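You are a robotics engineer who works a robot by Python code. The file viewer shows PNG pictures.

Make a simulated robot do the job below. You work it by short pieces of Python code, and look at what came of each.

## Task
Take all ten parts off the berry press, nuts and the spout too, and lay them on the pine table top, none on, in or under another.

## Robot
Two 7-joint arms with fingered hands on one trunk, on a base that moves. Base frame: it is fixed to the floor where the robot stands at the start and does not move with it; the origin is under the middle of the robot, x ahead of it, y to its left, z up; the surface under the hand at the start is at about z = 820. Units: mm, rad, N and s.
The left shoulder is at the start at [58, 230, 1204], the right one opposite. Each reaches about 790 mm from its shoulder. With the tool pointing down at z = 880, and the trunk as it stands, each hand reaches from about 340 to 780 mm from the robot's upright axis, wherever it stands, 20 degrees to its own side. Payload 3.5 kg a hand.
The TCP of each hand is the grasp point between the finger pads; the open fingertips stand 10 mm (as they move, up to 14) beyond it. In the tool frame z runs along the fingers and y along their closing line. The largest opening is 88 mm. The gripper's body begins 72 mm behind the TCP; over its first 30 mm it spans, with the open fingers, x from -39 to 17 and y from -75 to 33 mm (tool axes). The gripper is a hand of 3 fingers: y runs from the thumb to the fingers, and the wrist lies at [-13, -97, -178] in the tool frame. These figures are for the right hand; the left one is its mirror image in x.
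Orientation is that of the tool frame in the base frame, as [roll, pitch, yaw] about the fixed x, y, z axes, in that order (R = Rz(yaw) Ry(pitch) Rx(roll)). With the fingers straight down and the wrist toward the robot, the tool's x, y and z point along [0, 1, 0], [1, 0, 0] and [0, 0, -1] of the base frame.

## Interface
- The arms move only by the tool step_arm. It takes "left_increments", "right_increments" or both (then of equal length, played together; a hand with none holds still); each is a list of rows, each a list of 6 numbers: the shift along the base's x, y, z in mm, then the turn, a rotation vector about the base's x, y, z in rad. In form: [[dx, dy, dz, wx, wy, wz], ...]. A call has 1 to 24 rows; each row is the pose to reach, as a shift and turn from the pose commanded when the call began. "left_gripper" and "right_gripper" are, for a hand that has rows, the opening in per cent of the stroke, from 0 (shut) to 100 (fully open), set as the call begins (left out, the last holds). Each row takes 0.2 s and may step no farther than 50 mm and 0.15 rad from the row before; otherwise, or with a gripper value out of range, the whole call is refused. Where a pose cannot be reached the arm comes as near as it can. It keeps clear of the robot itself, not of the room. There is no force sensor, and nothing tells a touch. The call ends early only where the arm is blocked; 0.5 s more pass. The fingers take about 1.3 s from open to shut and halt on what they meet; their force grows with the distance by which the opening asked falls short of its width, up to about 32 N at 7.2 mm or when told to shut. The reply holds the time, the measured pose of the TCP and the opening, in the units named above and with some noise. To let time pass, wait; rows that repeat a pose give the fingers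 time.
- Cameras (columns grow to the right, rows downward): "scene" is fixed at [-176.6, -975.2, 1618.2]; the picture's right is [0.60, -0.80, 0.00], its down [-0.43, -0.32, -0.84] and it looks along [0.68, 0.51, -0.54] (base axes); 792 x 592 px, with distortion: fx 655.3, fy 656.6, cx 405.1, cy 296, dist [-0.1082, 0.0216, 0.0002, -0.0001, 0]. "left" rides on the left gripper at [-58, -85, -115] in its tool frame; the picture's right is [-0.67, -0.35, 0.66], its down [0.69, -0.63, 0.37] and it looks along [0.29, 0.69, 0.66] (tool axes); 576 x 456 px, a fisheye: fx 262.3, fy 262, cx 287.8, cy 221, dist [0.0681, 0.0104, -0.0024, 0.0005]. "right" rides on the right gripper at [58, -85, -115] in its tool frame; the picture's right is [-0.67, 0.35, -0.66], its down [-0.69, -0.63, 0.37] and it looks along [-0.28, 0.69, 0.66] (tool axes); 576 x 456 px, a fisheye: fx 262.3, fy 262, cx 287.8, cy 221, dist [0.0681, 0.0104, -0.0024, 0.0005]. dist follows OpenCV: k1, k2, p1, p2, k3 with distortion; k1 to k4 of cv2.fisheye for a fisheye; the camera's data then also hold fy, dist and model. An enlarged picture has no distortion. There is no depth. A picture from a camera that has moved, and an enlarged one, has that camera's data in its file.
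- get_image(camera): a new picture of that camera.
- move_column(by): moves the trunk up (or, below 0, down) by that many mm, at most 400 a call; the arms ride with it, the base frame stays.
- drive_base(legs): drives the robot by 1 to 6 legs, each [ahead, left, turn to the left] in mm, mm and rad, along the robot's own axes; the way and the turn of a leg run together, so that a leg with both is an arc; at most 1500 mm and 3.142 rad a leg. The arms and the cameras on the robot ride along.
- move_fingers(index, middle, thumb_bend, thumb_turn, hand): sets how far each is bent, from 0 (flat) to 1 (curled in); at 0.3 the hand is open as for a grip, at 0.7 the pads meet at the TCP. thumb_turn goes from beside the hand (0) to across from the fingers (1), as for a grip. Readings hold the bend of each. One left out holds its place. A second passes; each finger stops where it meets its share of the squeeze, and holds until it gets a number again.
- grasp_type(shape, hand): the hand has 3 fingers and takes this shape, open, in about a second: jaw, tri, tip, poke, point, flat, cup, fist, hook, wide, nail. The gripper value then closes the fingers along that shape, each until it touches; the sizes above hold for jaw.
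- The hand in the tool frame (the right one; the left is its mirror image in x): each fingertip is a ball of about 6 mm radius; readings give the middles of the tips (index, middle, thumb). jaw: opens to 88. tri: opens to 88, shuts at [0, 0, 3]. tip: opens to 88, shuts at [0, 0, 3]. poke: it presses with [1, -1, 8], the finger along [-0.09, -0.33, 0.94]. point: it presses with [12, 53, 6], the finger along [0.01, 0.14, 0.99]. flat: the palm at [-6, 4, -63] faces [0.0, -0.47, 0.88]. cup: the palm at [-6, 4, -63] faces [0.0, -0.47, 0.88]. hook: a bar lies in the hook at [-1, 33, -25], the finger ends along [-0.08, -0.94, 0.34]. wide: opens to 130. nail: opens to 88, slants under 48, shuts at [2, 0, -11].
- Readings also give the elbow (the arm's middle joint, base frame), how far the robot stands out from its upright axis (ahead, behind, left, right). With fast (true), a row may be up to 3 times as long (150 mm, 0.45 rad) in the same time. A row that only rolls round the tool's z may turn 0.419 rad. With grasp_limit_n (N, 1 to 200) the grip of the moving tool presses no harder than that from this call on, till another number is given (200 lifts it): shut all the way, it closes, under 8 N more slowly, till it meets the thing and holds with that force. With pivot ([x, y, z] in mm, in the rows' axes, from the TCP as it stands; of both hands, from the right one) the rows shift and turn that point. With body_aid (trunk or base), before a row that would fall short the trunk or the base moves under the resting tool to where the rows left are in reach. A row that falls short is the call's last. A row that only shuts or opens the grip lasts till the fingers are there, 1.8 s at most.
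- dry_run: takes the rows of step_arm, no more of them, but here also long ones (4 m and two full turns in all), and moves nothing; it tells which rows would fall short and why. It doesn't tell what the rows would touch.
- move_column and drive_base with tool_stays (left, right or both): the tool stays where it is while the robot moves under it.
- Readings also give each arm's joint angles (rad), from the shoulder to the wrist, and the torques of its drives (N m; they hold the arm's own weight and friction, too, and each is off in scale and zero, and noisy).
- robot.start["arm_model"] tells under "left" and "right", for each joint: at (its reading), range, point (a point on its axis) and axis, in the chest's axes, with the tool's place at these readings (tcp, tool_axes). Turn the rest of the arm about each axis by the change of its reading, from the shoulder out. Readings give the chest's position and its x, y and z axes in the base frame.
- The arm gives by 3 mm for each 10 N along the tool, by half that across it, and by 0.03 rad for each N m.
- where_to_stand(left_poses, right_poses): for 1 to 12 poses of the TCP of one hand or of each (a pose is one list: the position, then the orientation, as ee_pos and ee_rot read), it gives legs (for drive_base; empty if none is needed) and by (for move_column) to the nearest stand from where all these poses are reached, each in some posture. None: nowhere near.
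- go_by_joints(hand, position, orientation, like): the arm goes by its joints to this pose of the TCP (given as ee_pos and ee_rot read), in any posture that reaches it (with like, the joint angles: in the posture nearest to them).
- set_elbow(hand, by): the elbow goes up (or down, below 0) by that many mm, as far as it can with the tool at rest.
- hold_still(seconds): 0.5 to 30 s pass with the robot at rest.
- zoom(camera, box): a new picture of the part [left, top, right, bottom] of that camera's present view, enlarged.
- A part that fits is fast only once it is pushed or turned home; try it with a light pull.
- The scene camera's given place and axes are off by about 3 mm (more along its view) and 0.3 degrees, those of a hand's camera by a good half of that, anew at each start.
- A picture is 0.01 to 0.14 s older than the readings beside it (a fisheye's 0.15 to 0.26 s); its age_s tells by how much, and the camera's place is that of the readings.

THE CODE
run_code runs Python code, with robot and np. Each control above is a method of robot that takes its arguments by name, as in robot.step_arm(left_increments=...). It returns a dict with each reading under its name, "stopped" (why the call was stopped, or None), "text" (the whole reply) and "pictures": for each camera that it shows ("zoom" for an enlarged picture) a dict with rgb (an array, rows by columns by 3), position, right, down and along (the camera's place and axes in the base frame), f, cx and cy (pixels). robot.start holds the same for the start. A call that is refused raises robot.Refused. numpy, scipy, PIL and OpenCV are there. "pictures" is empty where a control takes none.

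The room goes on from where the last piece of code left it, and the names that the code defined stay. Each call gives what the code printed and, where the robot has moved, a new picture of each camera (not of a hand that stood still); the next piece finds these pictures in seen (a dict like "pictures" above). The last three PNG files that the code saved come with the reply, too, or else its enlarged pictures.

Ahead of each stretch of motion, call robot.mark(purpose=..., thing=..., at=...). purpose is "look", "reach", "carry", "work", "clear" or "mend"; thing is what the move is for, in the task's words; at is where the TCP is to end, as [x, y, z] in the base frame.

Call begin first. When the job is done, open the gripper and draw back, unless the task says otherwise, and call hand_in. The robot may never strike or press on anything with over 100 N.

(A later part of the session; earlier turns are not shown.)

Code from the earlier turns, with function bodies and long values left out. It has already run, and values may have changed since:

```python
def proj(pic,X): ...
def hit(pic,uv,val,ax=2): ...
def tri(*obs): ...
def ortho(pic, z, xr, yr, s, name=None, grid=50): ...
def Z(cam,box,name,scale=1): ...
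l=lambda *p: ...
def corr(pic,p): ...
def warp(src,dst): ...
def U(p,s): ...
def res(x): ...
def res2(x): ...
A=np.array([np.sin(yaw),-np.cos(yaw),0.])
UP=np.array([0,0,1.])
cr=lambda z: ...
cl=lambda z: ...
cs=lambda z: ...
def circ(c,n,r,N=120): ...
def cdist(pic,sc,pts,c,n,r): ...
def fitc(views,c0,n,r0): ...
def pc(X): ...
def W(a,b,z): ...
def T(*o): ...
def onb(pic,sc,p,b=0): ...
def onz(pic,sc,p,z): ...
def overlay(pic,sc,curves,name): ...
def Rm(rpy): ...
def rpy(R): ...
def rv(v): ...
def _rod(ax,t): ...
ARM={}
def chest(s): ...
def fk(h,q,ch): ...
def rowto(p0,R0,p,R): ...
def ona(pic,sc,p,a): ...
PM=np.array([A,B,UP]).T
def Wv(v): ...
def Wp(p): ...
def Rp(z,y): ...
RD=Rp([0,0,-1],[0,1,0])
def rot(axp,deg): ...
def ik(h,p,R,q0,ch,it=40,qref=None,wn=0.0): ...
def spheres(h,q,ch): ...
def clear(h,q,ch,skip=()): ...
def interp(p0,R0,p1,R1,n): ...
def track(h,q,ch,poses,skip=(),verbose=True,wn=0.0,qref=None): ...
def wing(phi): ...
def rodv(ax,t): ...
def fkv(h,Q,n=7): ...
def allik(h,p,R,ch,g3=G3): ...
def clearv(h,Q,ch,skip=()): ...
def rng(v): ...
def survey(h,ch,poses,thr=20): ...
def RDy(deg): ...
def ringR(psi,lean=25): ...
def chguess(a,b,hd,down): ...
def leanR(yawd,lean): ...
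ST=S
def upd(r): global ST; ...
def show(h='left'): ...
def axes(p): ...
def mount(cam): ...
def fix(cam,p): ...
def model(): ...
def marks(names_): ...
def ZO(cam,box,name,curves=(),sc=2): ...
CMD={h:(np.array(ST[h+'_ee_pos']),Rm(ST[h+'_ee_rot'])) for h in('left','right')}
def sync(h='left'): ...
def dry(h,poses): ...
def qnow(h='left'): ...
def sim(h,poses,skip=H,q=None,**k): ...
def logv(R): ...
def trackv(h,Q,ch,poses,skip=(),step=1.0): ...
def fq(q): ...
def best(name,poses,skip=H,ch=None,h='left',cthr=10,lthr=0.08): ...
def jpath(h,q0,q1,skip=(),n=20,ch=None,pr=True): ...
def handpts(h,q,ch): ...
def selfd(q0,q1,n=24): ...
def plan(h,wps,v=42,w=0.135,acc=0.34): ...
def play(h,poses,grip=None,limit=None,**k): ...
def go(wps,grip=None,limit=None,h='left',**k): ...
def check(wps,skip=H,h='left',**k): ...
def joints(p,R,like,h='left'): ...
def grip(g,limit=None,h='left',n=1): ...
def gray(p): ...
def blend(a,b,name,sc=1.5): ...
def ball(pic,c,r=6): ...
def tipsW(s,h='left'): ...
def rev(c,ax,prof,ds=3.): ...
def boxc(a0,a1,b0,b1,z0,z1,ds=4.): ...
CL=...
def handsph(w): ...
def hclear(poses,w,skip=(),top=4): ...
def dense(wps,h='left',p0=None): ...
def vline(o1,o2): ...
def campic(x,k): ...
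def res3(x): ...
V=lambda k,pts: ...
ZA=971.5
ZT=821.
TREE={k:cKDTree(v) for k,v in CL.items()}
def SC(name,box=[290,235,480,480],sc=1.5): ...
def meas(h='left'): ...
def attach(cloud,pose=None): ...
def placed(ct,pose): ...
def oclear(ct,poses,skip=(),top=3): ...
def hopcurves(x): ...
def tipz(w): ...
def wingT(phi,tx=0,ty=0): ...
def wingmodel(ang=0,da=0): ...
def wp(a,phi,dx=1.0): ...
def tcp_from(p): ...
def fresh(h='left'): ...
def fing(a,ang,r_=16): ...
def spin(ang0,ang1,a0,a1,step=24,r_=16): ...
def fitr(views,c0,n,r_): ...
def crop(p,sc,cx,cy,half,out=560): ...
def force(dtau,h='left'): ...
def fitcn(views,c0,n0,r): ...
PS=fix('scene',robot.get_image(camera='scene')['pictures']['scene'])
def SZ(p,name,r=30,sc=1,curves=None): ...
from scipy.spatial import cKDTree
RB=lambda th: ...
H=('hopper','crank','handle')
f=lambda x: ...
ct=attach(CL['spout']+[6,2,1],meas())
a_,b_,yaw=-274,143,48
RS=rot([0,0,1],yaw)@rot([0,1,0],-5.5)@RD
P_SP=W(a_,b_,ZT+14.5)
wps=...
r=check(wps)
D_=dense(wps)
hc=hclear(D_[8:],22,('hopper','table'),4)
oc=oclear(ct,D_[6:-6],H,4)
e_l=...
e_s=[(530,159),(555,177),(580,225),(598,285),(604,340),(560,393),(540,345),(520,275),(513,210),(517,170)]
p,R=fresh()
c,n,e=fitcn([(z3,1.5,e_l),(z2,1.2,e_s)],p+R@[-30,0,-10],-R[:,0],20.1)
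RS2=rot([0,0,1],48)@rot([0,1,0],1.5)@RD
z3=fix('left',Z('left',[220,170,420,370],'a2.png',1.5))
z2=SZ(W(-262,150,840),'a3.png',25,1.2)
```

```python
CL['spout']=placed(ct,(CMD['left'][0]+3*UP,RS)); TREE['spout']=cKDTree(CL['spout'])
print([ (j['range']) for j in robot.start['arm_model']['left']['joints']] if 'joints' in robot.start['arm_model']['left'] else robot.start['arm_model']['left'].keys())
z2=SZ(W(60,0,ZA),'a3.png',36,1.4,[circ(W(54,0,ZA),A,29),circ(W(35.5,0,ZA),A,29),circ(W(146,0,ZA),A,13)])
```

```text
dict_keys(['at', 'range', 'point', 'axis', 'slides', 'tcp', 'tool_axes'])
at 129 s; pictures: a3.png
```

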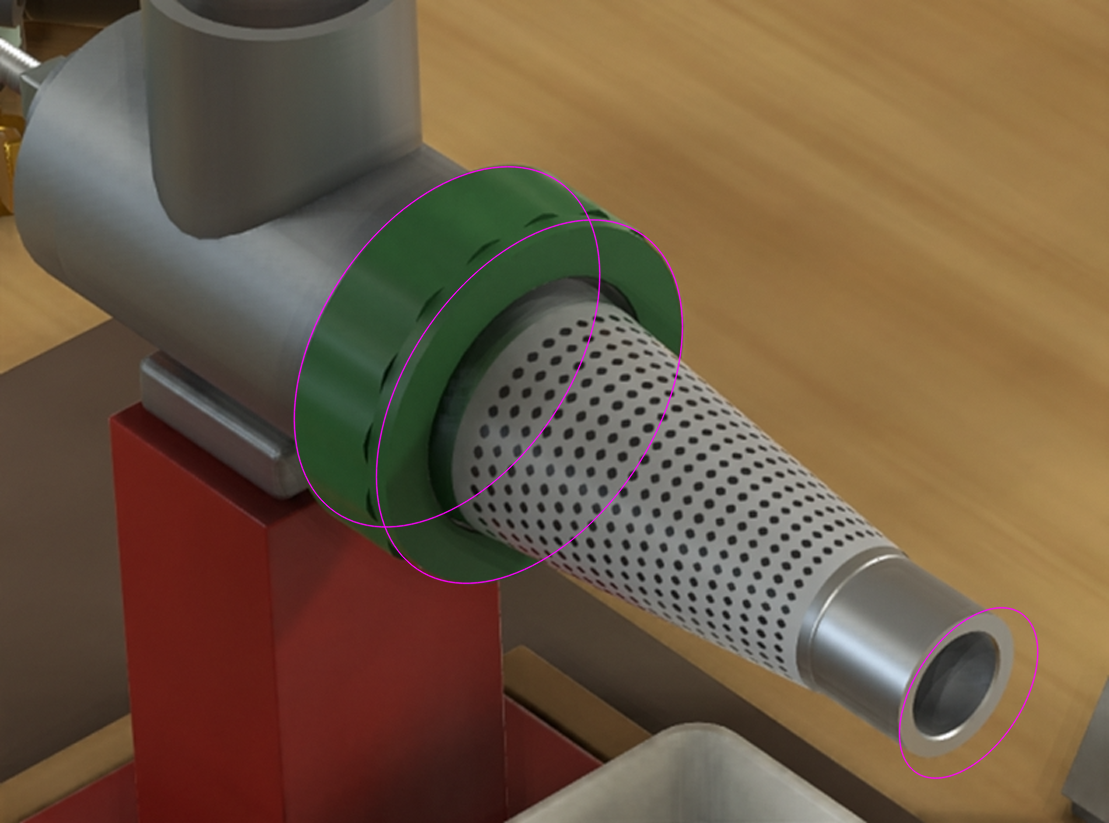

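```python
print(np.round(ARM['left']['lo'],2),np.round(ARM['left']['hi'],2))
RC=np.array([45.0,0.3,ZA])
def rp(psi,lean=10,da=0,zt=1.0):
    R=ringR(psi,lean); return (W(RC[0]+da,RC[1],RC[2])-R@np.array([1.5,0,zt]),R)
HS=('hopper','crank','handle','screen','body','throat')
def toring(psi,lean):
    p,R=CMD['left']; g=rp(psi,lean)
    return [(p+32*UP+5*A,R,0.6,12),(W(-190,130,900),rot([0,0,1],35)@RD,1,50),(W(-40,75,1045),ringR(psi*.6,lean*.6),1,50),(g[0]-60*g[1][:,2],g[1],0.8,25),g+(0.4,)]
for lean in (5,10,15):
  for p0,p1 in ((30,-60),(40,-70),(50,-70)):
    w0=toring(p0,lean); ps_=plan('left',w0); st=[rp(x,lean) for x in np.linspace(p0,p1,13)]
    r0=trackv('left',qnow(),chest(ST),[CMD['left']]+ps_,HS)
    r=trackv('left',r0['h'][0,-1],chest(ST),(st+st[::-1])*4,HS)
    cm=min(clear('left',q,chest(ST),HS) for q in r['h'][0,-26:])
    print(lean,p0,p1,'e0 %.0f e %.0f lim %.2f v %.2f'%(r0['e'][0],r['e'][0],r['l'][0],r['v'][0]),cm,fq(r['h'][0,0]),fq(r['h'][0,12]),fq(r['h'][0,-1]),hclear(st,58,('hopper','ring'),3))
```

```text
[-1.1 -0.4 -2.6  0.  -2.9 -2.9 -3. ] [3.  2.6 2.6 2.5 2.9 2.9 3. ]
5 30 -60 e0 0 e 0 lim 0.41 v 0.07 (66, 'palm', 'column') [1.4 0.4 -1.0 1.3 1.9 -2.2 1.8] [1.2 0.5 -1.6 1.9 0.3 -2.4 2.6] [1.4 0.4 -1.0 1.3 1.9 -2.2 1.8] [((5, 'thumb', 0), 'body'), ((9, 'index', 0), 'screen'), ((17, 'middle', 0), 'base')]
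5 40 -70 e0 0 e 0 lim 0.34 v 0.07 (41, 'wrist', 'mat') [1.5 0.4 -1.0 1.1 2.1 -2.3 1.8] [1.2 0.4 -1.6 1.8 0.1 -2.4 2.7] [1.5 0.4 -1.0 1.1 2.1 -2.3 1.8] [((5, 'thumb', 0), 'body'), ((9, 'index', 0), 'screen'), ((14, 'middle', 0), 'base')]
5 50 -70 e0 538 e 1523 lim 0.00 v 1.20 (224, 'upper', 'wall') [2.5 -0.4 -0.8 0.0 2.0 -1.9 0.1] [0.5 2.6 1.9 0.0 1.6 -0.6 -3.0] [3.0 2.6 2.2 0.0 1.7 -1.0 -3.0] [((5, 'thumb', 0), 'body'), ((9, 'index', 0), 'screen'), ((12, 'middle', 0), 'base')]
10 30 -60 e0 0 e 0 lim 0.27 v 0.07 (68, 'palm', 'column') [1.5 0.4 -1.0 1.3 2.0 -2.3 1.8] [1.2 0.4 -1.6 1.9 0.5 -2.5 2.7] [1.5 0.4 -1.1 1.3 2.0 -2.2 1.8] [((5, 'thumb', 0), 'body'), ((9, 'index', 0), 'screen'), ((18, 'middle', 0), 'base')]
10 40 -70 e0 0 e 0 lim 0.21 v 0.07 (40, 'wrist', 'mat') [1.5 0.3 -1.0 1.1 2.1 -2.3 1.7] [1.2 0.4 -1.6 1.8 0.3 -2.6 2.8] [1.5 0.3 -1.0 1.1 2.1 -2.3 1.7] [((5, 'thumb', 0), 'body'), ((9, 'index', 0), 'screen'), ((14, 'middle', 0), 'base')]
10 50 -70 e0 504 e 1339 lim 0.00 v 0.68 (232, 'upper', 'wall') [2.5 -0.4 -0.7 0.0 1.9 -1.8 0.2] [3.0 2.6 2.2 0.0 2.9 -2.9 -1.6] [3.0 2.6 1.9 0.0 2.9 -2.9 -2.5] [((5, 'thumb', 0), 'body'), ((9, 'index', 0), 'screen'), ((12, 'middle', 0), 'base')]
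15 30 -60 e0 0 e 0 lim 0.07 v 0.07 (69, 'palm', 'column') [1.5 0.4 -1.1 1.2 2.0 -2.3 1.8] [1.3 0.4 -1.6 1.8 0.7 -2.7 2.8] [1.6 0.4 -1.2 1.3 2.0 -2.2 1.8] [((5, 'thumb', 0), 'body'), ((9, 'index', 0), 'screen'), ((18, 'middle', 0), 'base')]
15 40 -70 e0 0 e 0 lim 0.04 v 0.08 (40, 'wrist', 'mat') [1.5 0.3 -1.0 1.0 2.1 -2.4 1.7] [1.2 0.3 -1.6 1.7 0.5 -2.8 2.9] [1.6 0.3 -1.1 1.0 2.1 -2.3 1.7] [((5, 'thumb', 0), 'body'), ((9, 'index', 0), 'screen'), ((15, 'middle', 0), 'base')]
15 50 -70 e0 27 e 10 lim 0.00 v 0.12 (40, 'wrist', 'mat') [1.5 0.1 -0.6 0.7 2.1 -2.9 1.9] [1.1 0.3 -1.5 1.7 0.1 -2.5 2.5] [1.5 0.1 -0.6 0.7 2.1 -2.9 1.8] [((5, 'thumb', 0), 'body'), ((9, 'index', 0), 'screen'), ((12, 'middle', 0), 'base')]
at 129 s; pictures: none, as the robot has not moved
```

```python
LEAN=6; P0,P1=35,-65
w0=toring(P0,LEAN); r=check(w0,HS); D_=dense(w0)
print(hclear(D_[:6],44,('hopper','table'),4)); hc=hclear(D_[6:],72,('hopper','table'),5); print(hc)
```

```text
rows 17 e 0 lim 0.57 vmax 0.07 (31, 'palm', 'shelf') [1.5 0.4 -1.0 1.2 2.0 -2.2 1.8] | every row is in reach
[((5, 'thumb', 0), 'spout'), ((12, 'thumb', 0), 'wing'), ((26, 'palm', 4), 'shelf'), ((47, 'thumb', 0), 'crank')]
[((6, 'thumb', 73), 'ring'), ((9, 'index', 3), 'spout'), ((12, 'thumb', 72), 'body'), ((15, 'thumb', 0), 'wing'), ((15, 'thumb', 73), 'screen')]
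at 129 s; pictures: scene
```

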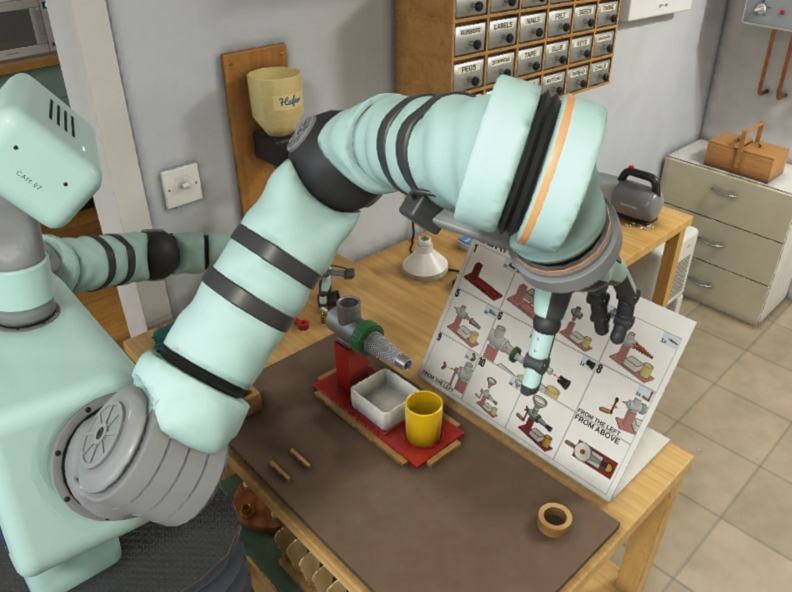

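```python
p,R=CMD['left']; g=rp(P0,LEAN,0,0.0)
robot.mark(purpose='clear',thing='spout',at=(p+46*UP+8*A).tolist())
go([(p+25*UP,R,0.5,10),(p+47*UP+9*A,R,0.6)])
w0=[(W(-190,130,915),rot([0,0,1],35)@RD,1,50),(W(-40,78,1050),ringR(P0*.6,LEAN*.6),1,50),(g[0]-60*g[1][:,2],g[1],0.8,25),g+(0.4,)]
r=check(w0,HS); hc=hclear(dense(w0),74,('hopper','table'),5); print(hc)
if r['e'][0]<2 and hc[0][0][0]>=5:
    robot.mark(purpose='reach',thing='ring nut',at=g[0].tolist())
    go(w0,grip=85); show(); print(pc(fresh()[0]),pc(g[0]))
    rc=[circ(W(54,0,ZA),A,29),circ(W(35.5,0,ZA),A,29)]
    z3=fix('left',ZO('left',[190,170,410,390],'a2.png',rc,1.5)); z2=SZ(W(45,0,ZA),'a3.png',36,1.4,rc); z4=SZ(W(-262,150,840),'a1.png',25,1.0)
```

```text
rows 4 off [-1.3  0.8  0.5] [-5.0, 1.0, 0.0] mrad
rows 16 e 0 lim 0.59 vmax 0.07 (26, 'palm', 'shelf') [1.5 0.4 -1.0 1.2 2.0 -2.2 1.8] | every row is in reach
[((7, 'thumb', 73), 'ring'), ((13, 'thumb', 73), 'body'), ((16, 'index', 73), 'screen'), ((17, 'middle', 74), 'base'), ((22, 'index', 3), 'spout')]
rows 16 off [-0.4  1.1  0.2] [3.0, -1.0, -0.0] mrad
t 134.7 left tcp [ 46.1   1.3 971.6] z [-0.104, -0.568, -0.816] y [0.001, 0.821, -0.571] w 73.4
   q [1.471, 0.419, -1.023, 1.251, 2.046, -2.218, 1.787] elbow [-183.9 -139.9 1137.5] tips [[-4.9, 42.8, 3.0], [9.5, 43.3, 3.6], [0.5, -44.4, 1.7]] tau [16.3, 2.87, 5.74, 0.38, -0.19, -0.19, 0.06]
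[ 46.5   1.1 973.2] [ 46.5   0.2 971.4]
at 135 s; pictures: scene, left, a2.png, a3.png, a1.png
```

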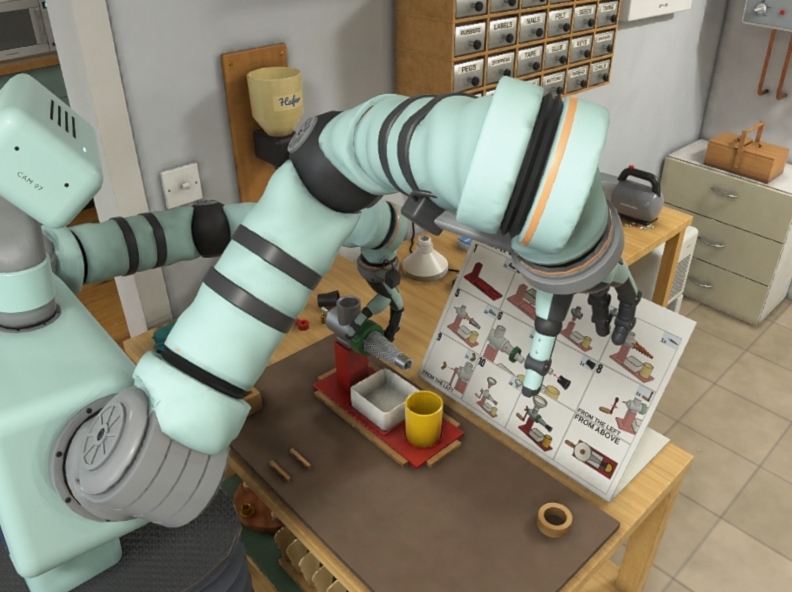

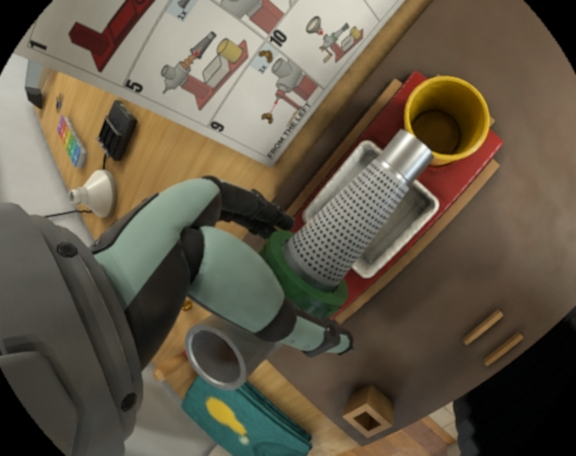

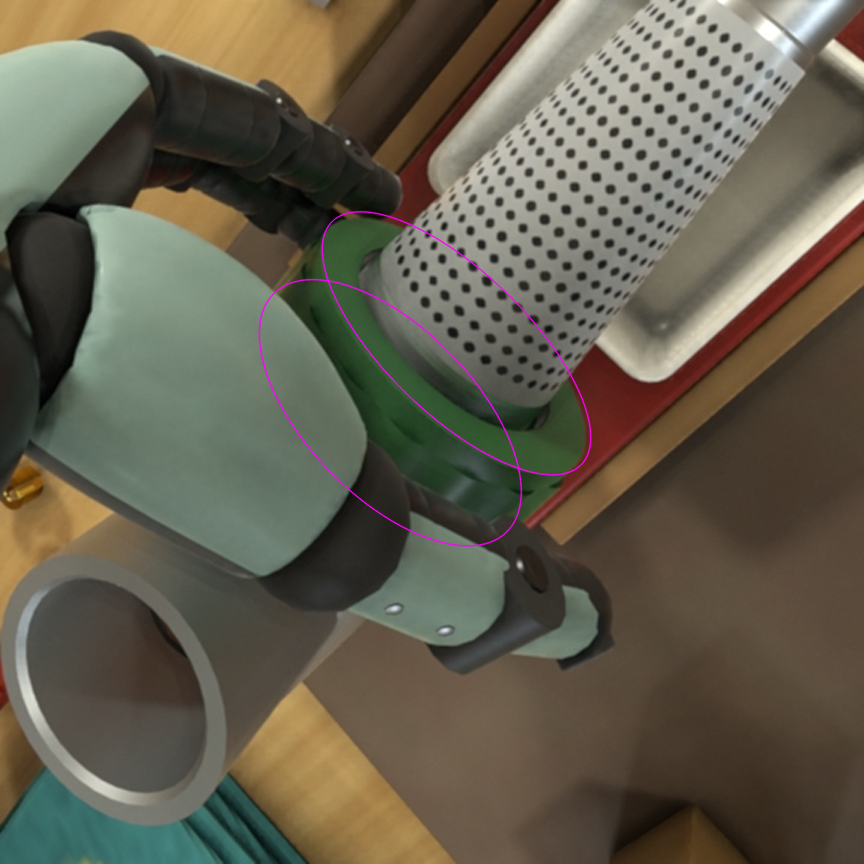

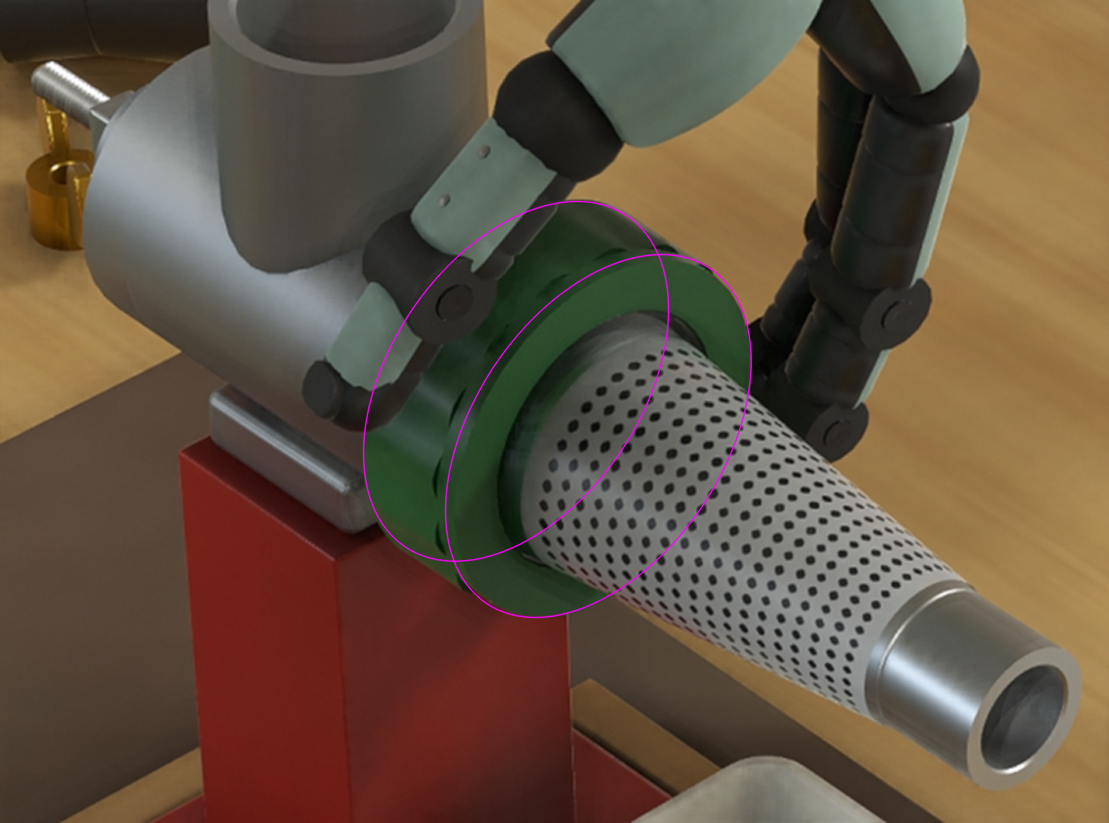

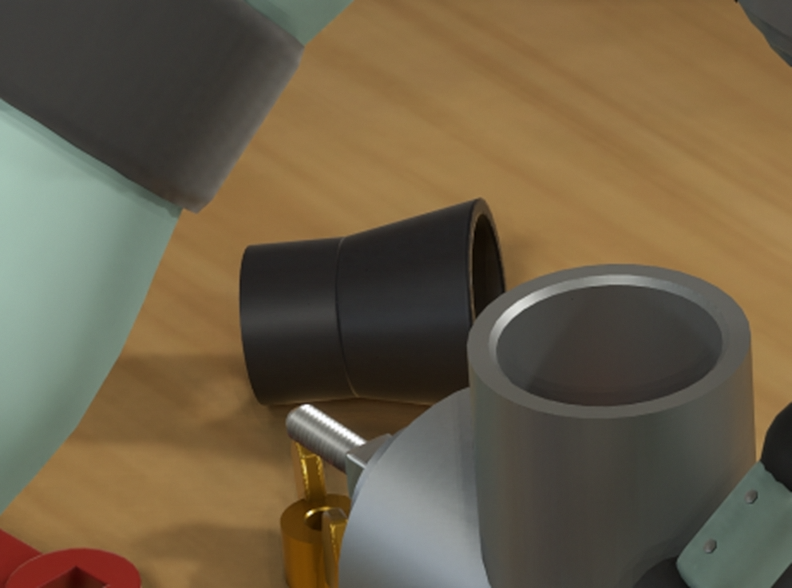

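```python
zs0=z2; zl0=z3
def stroke(a0,a1,d0,d1,zt=0.0,v=0.135):
    tot=np.radians(abs(a1-a0)); n=int(np.ceil(tot/v+1.0)); s_=np.r_[0.45,np.ones(n-2),0.55]; u=np.cumsum(s_)/s_.sum()
    return [rp(a0+(a1-a0)*t,LEAN,d0+(d1-d0)*t,zt) for t in u]
robot.mark(purpose='work',thing='ring nut',at=g[0].tolist())
grip(0,32); tau0=np.array(ST['left_joint torques'])
play('left',stroke(P0,5,0,0.2,v=0.08)); show(); print(pc(fresh()[0]))
z3=fix('left',ZO('left',[190,170,410,390],'a2.png',rc,1.5)); z2=SZ(W(45,0,ZA),'a3.png',36,1.4,rc)
```

```text
rows 1 off [0.6 1.  1.1] [4.0, -2.0, -4.0] mrad
   width 44.6 tips [[-6.4, 32.3, 3.9], [8.2, 33.0, 2.7], [-0.2, -31.3, 3.3]]
rows 8 off [ 1.1 -0.7  1.2] [-5.0, -0.0, -3.0] mrad
t 138.2 left tcp [ 47.7  -0.4 972.5] z [-0.104, -0.091, -0.99] y [0.003, 0.996, -0.092] w 43.5
   q [1.379, 0.531, -1.077, 1.749, 1.538, -2.129, 2.047] elbow [-226.  -148.  1121.6] tips [[-6.4, 32.3, 3.9], [8.2, 33.0, 2.7], [0.1, -31.1, 1.7]] tau [13.07, 3.22, 5.94, -0.4, -0.33, -0.58, -0.04]
[ 46.8   0.5 973.1]
at 138 s; pictures: scene, left, a2.png, a3.png
```

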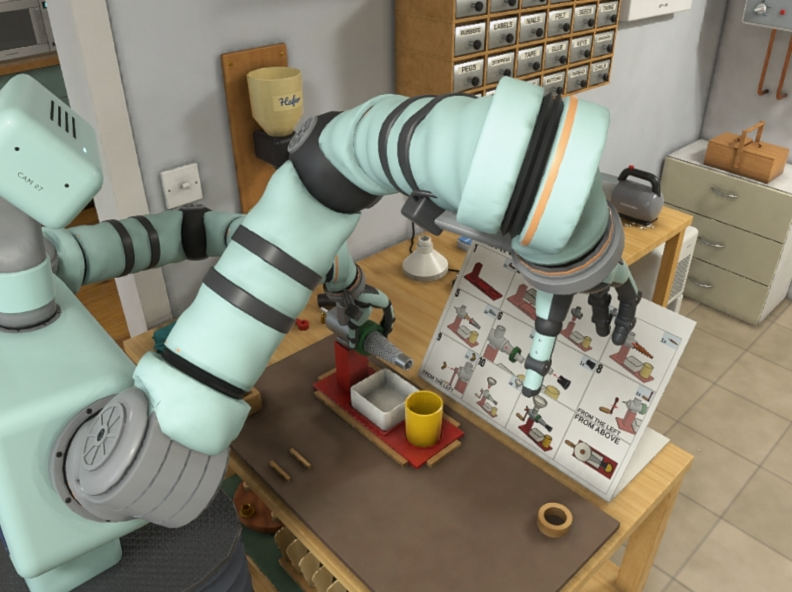

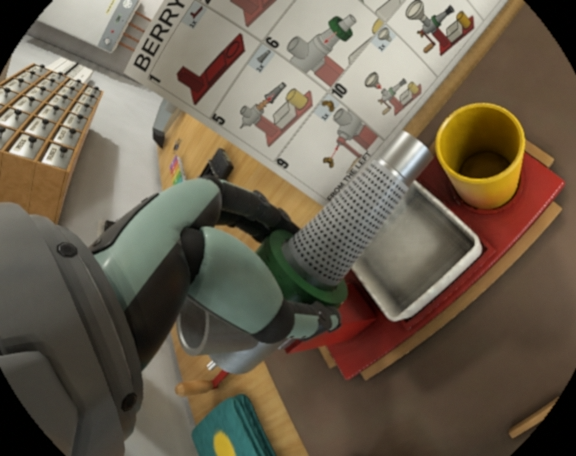

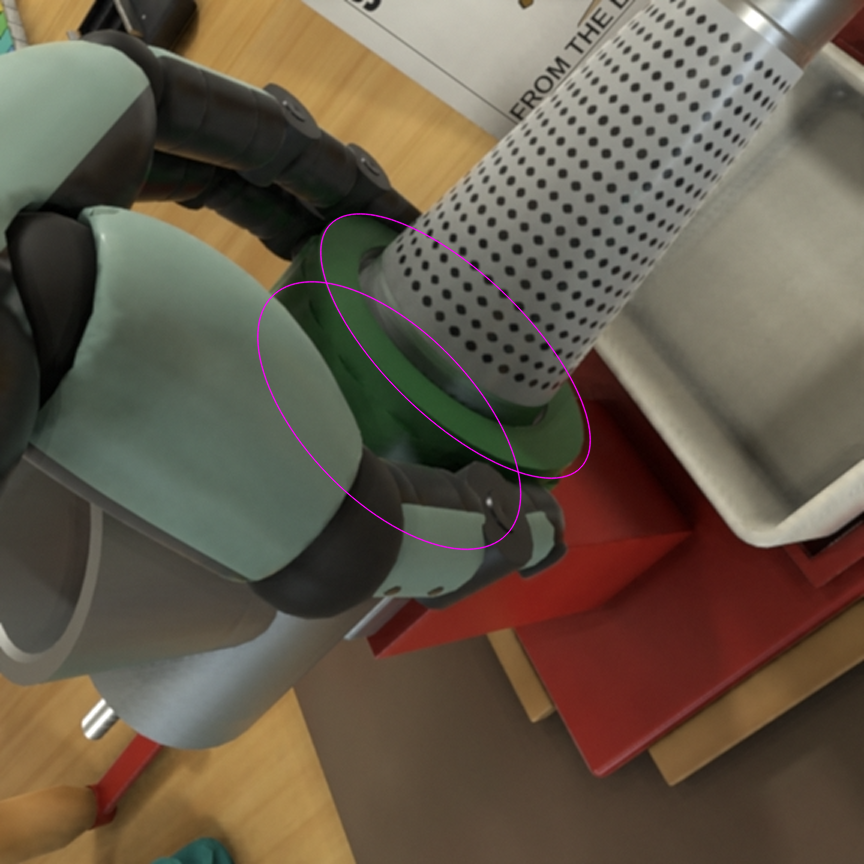

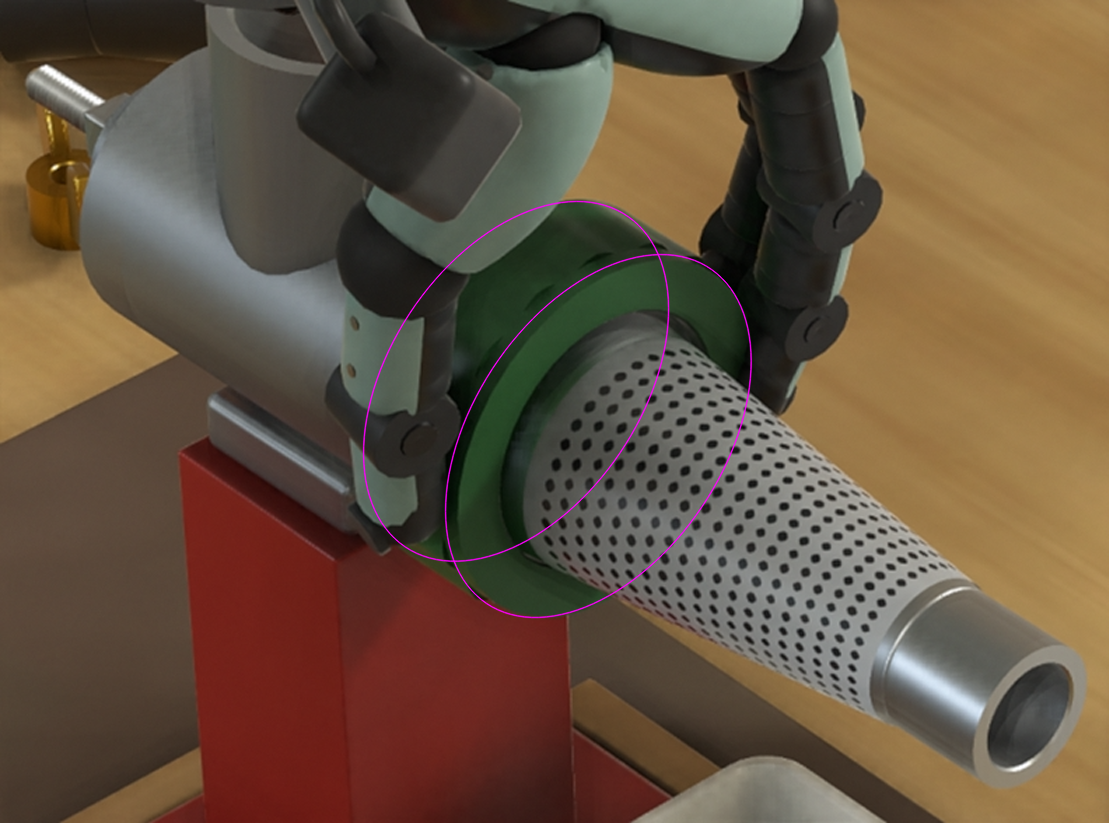

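```python
DA=0.2; RLOG=[]
def ringpic():
    z=fix('scene',robot.zoom(camera='scene',box=RBOX)['pictures']['zoom']); return z
uv=proj(PS,np.array([W(45,0,ZA)]))[0]; RBOX=[int(uv[0]-36*1.33),int(uv[1]-36),int(uv[0]+36*1.33),int(uv[1]+36)]
def back(d):
    ok=play('left',[CMD['left']]*2+stroke(P1,P0,d,d,v=0.145),grip=84)
    zl=fix('left',robot.zoom(camera='left',box=[190,120,450,390])['pictures']['zoom']); RLOG.append((ringpic(),zl,fresh())); print('  open',ST['left_grip_width'],pc(RLOG[-1][2][0]),ST['left_joint angles']); return ok
def fwd(d0,d1):
    grip(0); ok=play('left',stroke(P0,P1,d0,d1)); print('  end',ST['left_grip_width'],ST['left_fingertips'],pc(fresh()[0]),ST['left_joint angles']); return ok
ok=play('left',stroke(5,P1,0.2,0.7)); show()
z1=SZ(W(45,0,ZA),'a1.png',60,1.2)
if ok: ok=back(0.7)
overlay(RLOG[-1][0],1.4,rc,'a3.png'); overlay(RLOG[-1][1],1.5,rc,'a2.png')
```

```text
rows 11 off [ 0.5  0.6 -0.8] [4.0, 4.0, -1.0] mrad
t 140.8 left tcp [ 47.7   1.  970.6] z [-0.105, 0.903, -0.417] y [0.004, 0.419, 0.908] w 41.9
   q [1.14, 0.449, -1.56, 1.878, 0.143, -2.372, 2.564] elbow [-224.9 -181.  1032.2] tips [[-6.7, 31.3, 3.8], [8.2, 33.0, 2.7], [-0.9, -30.1, 2.9]] tau [12.86, 0.78, 6.59, 1.07, -1.21, -1.1, 0.18]
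rows 16 off [ 0.4 -0.5 -0.4] [-7.0, 4.0, -3.0] mrad
  open 77.9 [ 46.9   0.7 973.8] [1.408, 0.365, -0.901, 1.239, 2.025, -2.367, 1.848]
at 145 s; pictures: scene, left, a1.png, a3.png, a2.png
```

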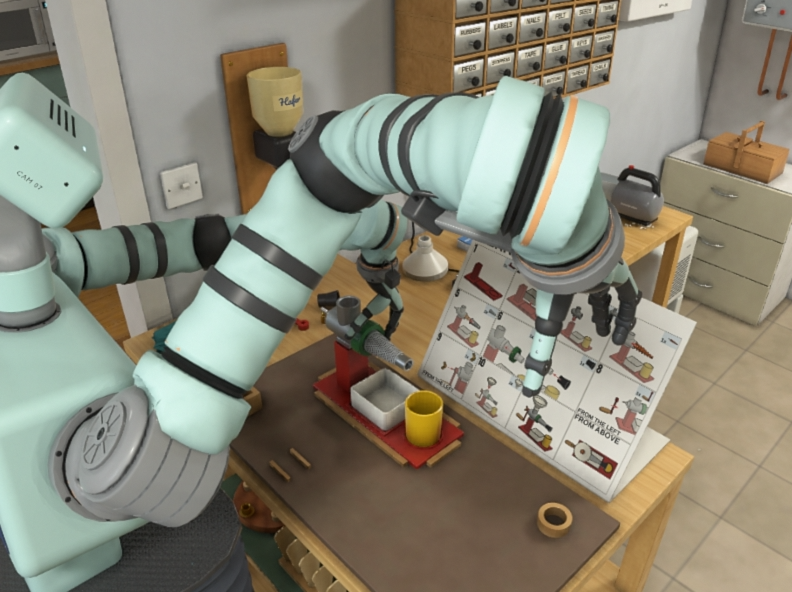

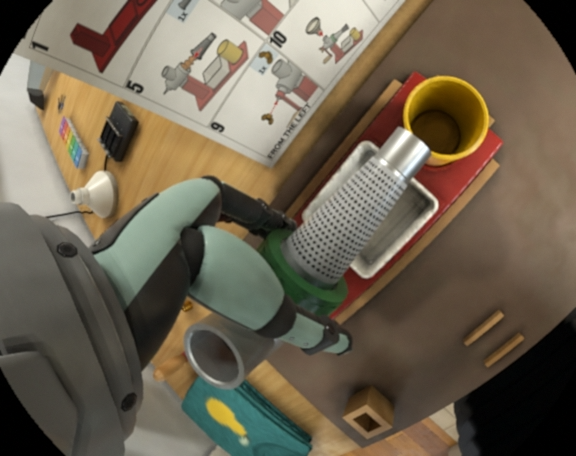

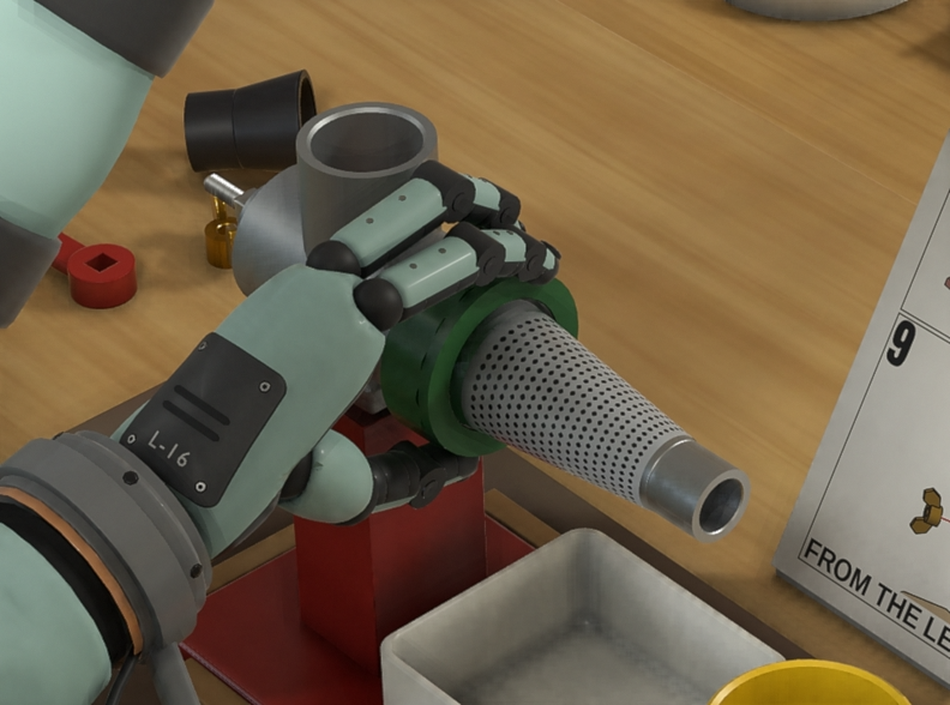

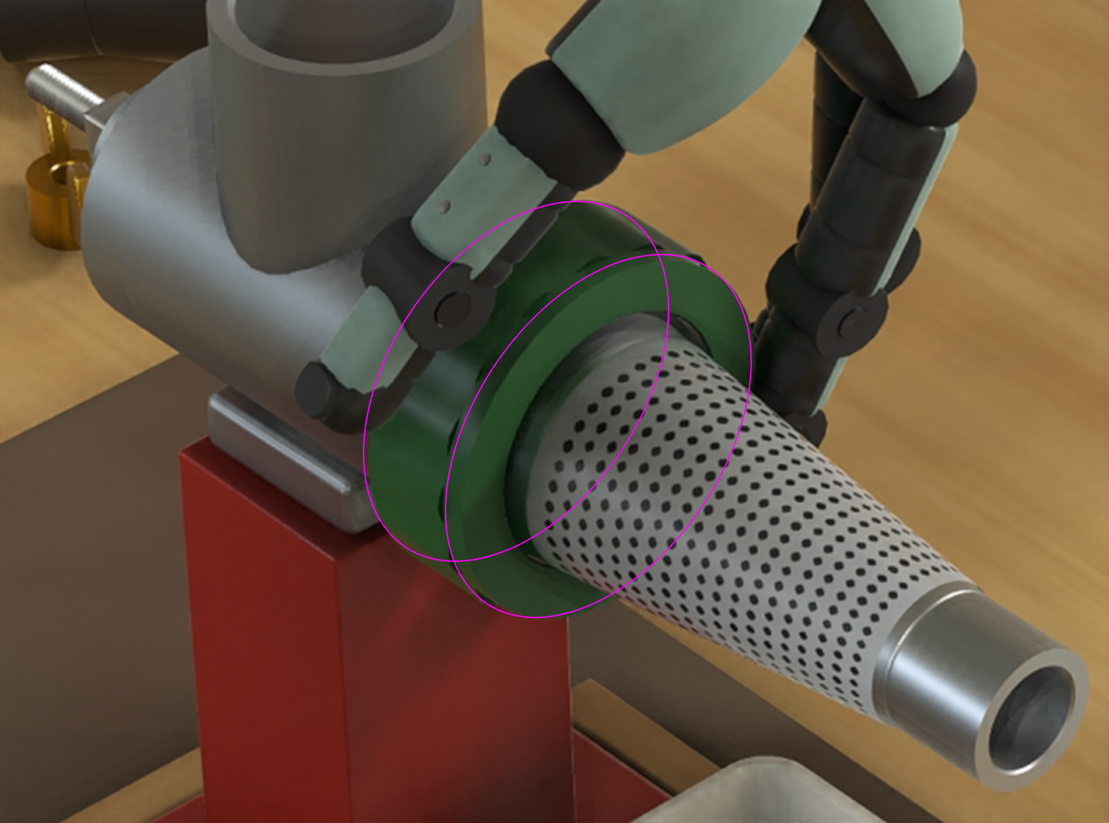

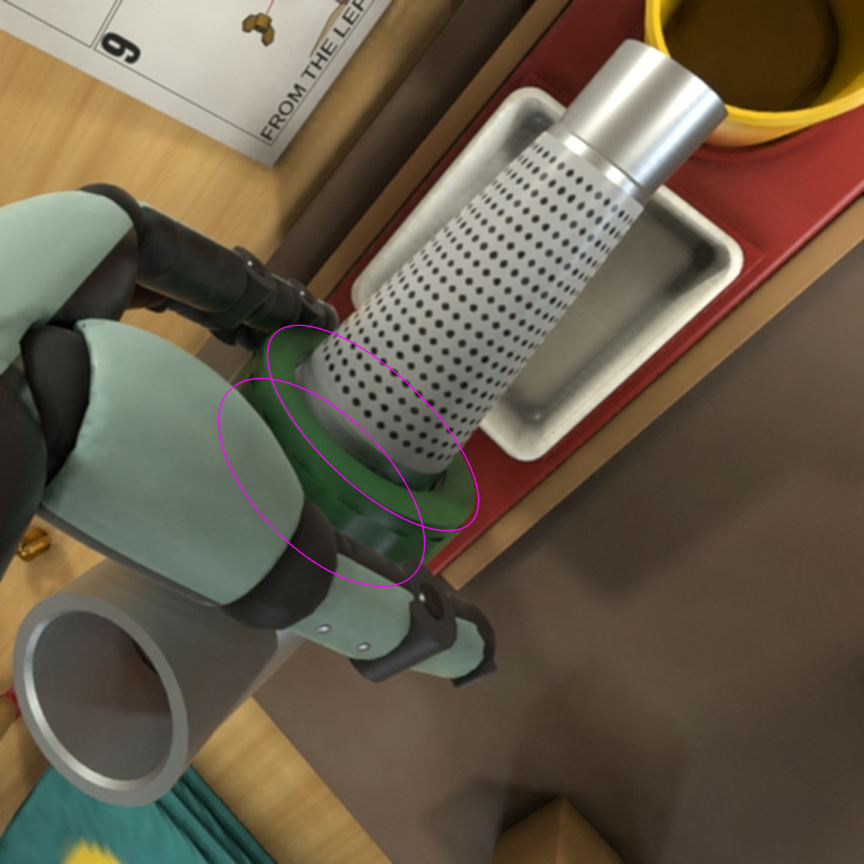

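```python
show(); print(ST['text'][:1500])
z2=SZ(W(50,25,ZA+10),'a3.png',30,1.4); z3=Z('left',[200,160,330,290],'a2.png',1.5)
```

```text
t 145.2 left tcp [ 47.6  -0.3 971. ] z [-0.11, -0.576, -0.81] y [0.001, 0.815, -0.579] w 77.9
   q [1.408, 0.365, -0.901, 1.239, 2.025, -2.367, 1.848] elbow [-177.2 -143.8 1121.1] tips [[-4.1, 41.1, 4.7], [9.2, 42.6, 2.8], [0.7, -45.2, 3.4]] tau [16.57, 1.89, 5.52, 0.89, -0.19, -0.23, 0.04]
time: 145.2
left_ee_pos: [483.0, -396.3, 971.0]
left_ee_rot: [-2.521, -0.089, 1.332]
left_grip_width: 77.9
left_shape: jaw
left_bend: [0.36, 0.36, 0.36, 0.98]
left_fingertips: [[-4.1, 41.1, 4.7], [9.2, 42.6, 2.8], [0.7, -45.2, 3.4]]
left_joint angles: [1.408, 0.365, -0.901, 1.239, 2.025, -2.367, 1.848]
left_joint torques: [16.57, 1.89, 5.52, 0.89, -0.19, -0.23, 0.04]
left_elbow: [380.7, -150.0, 1121.1]
right_ee_pos: [205.0, -840.2, 1313.2]
right_ee_rot: [-3.139, -0.001, 1.389]
right_grip_width: 87.6
right_shape: jaw
right_bend: [0.3, 0.3, 0.3, 0.97]
right_fingertips: [[5.6, 49.1, 2.2], [-8.9, 50.1, 3.2], [0.2, -50.3, 1.1]]
right_joint angles: [2.37, 0.386, 1.347, 1.798, 0.339, 2.63, 0.347]
right_joint torques: [8.14, -1.33, -5.51, -3.9, 0.21, 0.27, -0.04]
right_elbow: [224.6, -589.1, 1401.2]
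left joints allow a turn about the tool's z of: [1.571, -1.047]
trunk travel left (down, up): [-250.0, 205.0]
robot x, y, heading: [-17.6, -325.1, -0.182]
stands out: [584.0, 237.0, 314.0, 534.0]
chest position: [-9.0, -325.9, 1173.9]
chest axes: [[0.9772, -0.1789, -0.1147], [0.1802, 0.9836, 0.0008], [0.1127, -0.0215, 0.9934]]
at 145 s; pictures: a3.png, a2.png
```

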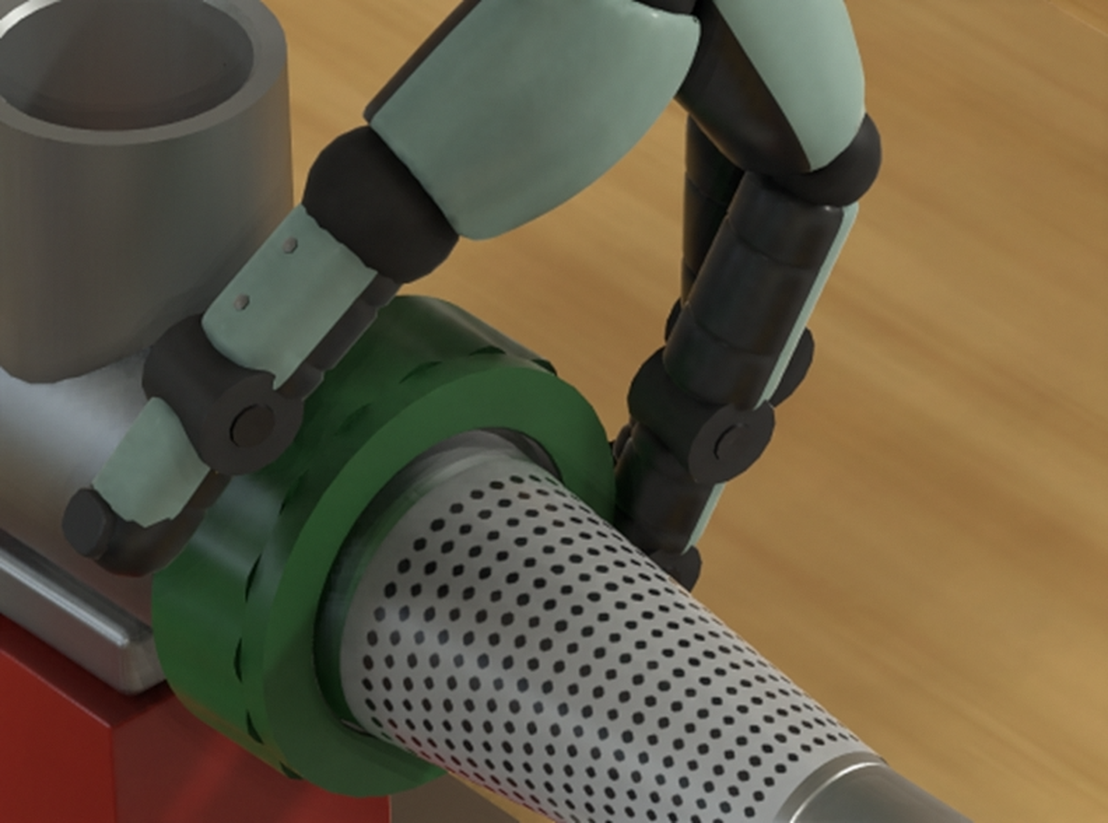

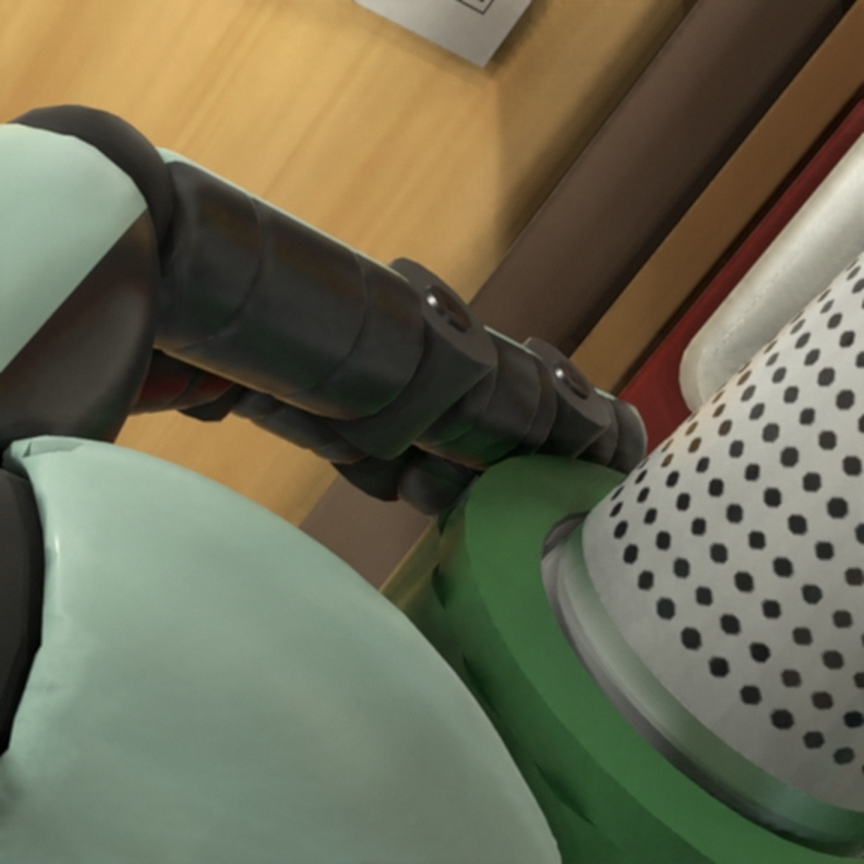

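```python
robot.mark(purpose='work',thing='ring nut',at=rp(P1,LEAN,2,0)[0].tolist())
ok=fwd(0.7,1.9) and back(1.2) and fwd(1.2,2.4)
z1=SZ(W(45,0,ZA),'a1.png',36,1.4,rc)
overlay(RLOG[-1][0],1.4,rc,'a3.png'); overlay(RLOG[-1][1],1.5,rc,'a2.png')
```

```text
rows 1 off [ 0.6 -0.7  0.1] [-1.0, -2.0, -5.0] mrad
   width 44.4 tips [[-6.4, 31.8, 3.1], [10.0, 34.0, 3.3], [0.6, -30.6, 2.8]]
rows 14 off [ 0.1  2.3 -0.4] [4.0, 4.0, -3.0] mrad
  end 37.8 [[-5.9, 27.2, 2.6], [9.3, 29.8, 4.4], [0.5, -29.0, 1.9]] [ 48.8   0.5 972.7] [1.117, 0.447, -1.538, 1.874, 0.093, -2.33, 2.517]
rows 16 off [-0.5  0.1  1.1] [-2.0, 3.0, -2.0] mrad
  open 74.3 [ 46.8   0.3 974.2] [1.395, 0.356, -0.876, 1.241, 2.014, -2.393, 1.859]
rows 1 off [1.1 0.3 0.9] [0.0, 4.0, -2.0] mrad
   width 52.0 tips [[-4.5, 32.4, 3.4], [10.6, 33.1, 2.4], [0.0, -32.9, 2.1]]
rows 14 off [ 1.9 -0.1  0.6] [0.0, 6.0, -7.0] mrad
  end 36.9 [[-4.9, 27.8, 2.7], [9.6, 30.0, 3.1], [0.5, -29.7, 3.6]] [ 50.4  -1.5 972.6] [1.115, 0.449, -1.532, 1.881, 0.091, -2.328, 2.508]
at 160 s; pictures: scene, left, a1.png, a3.png, a2.png
```

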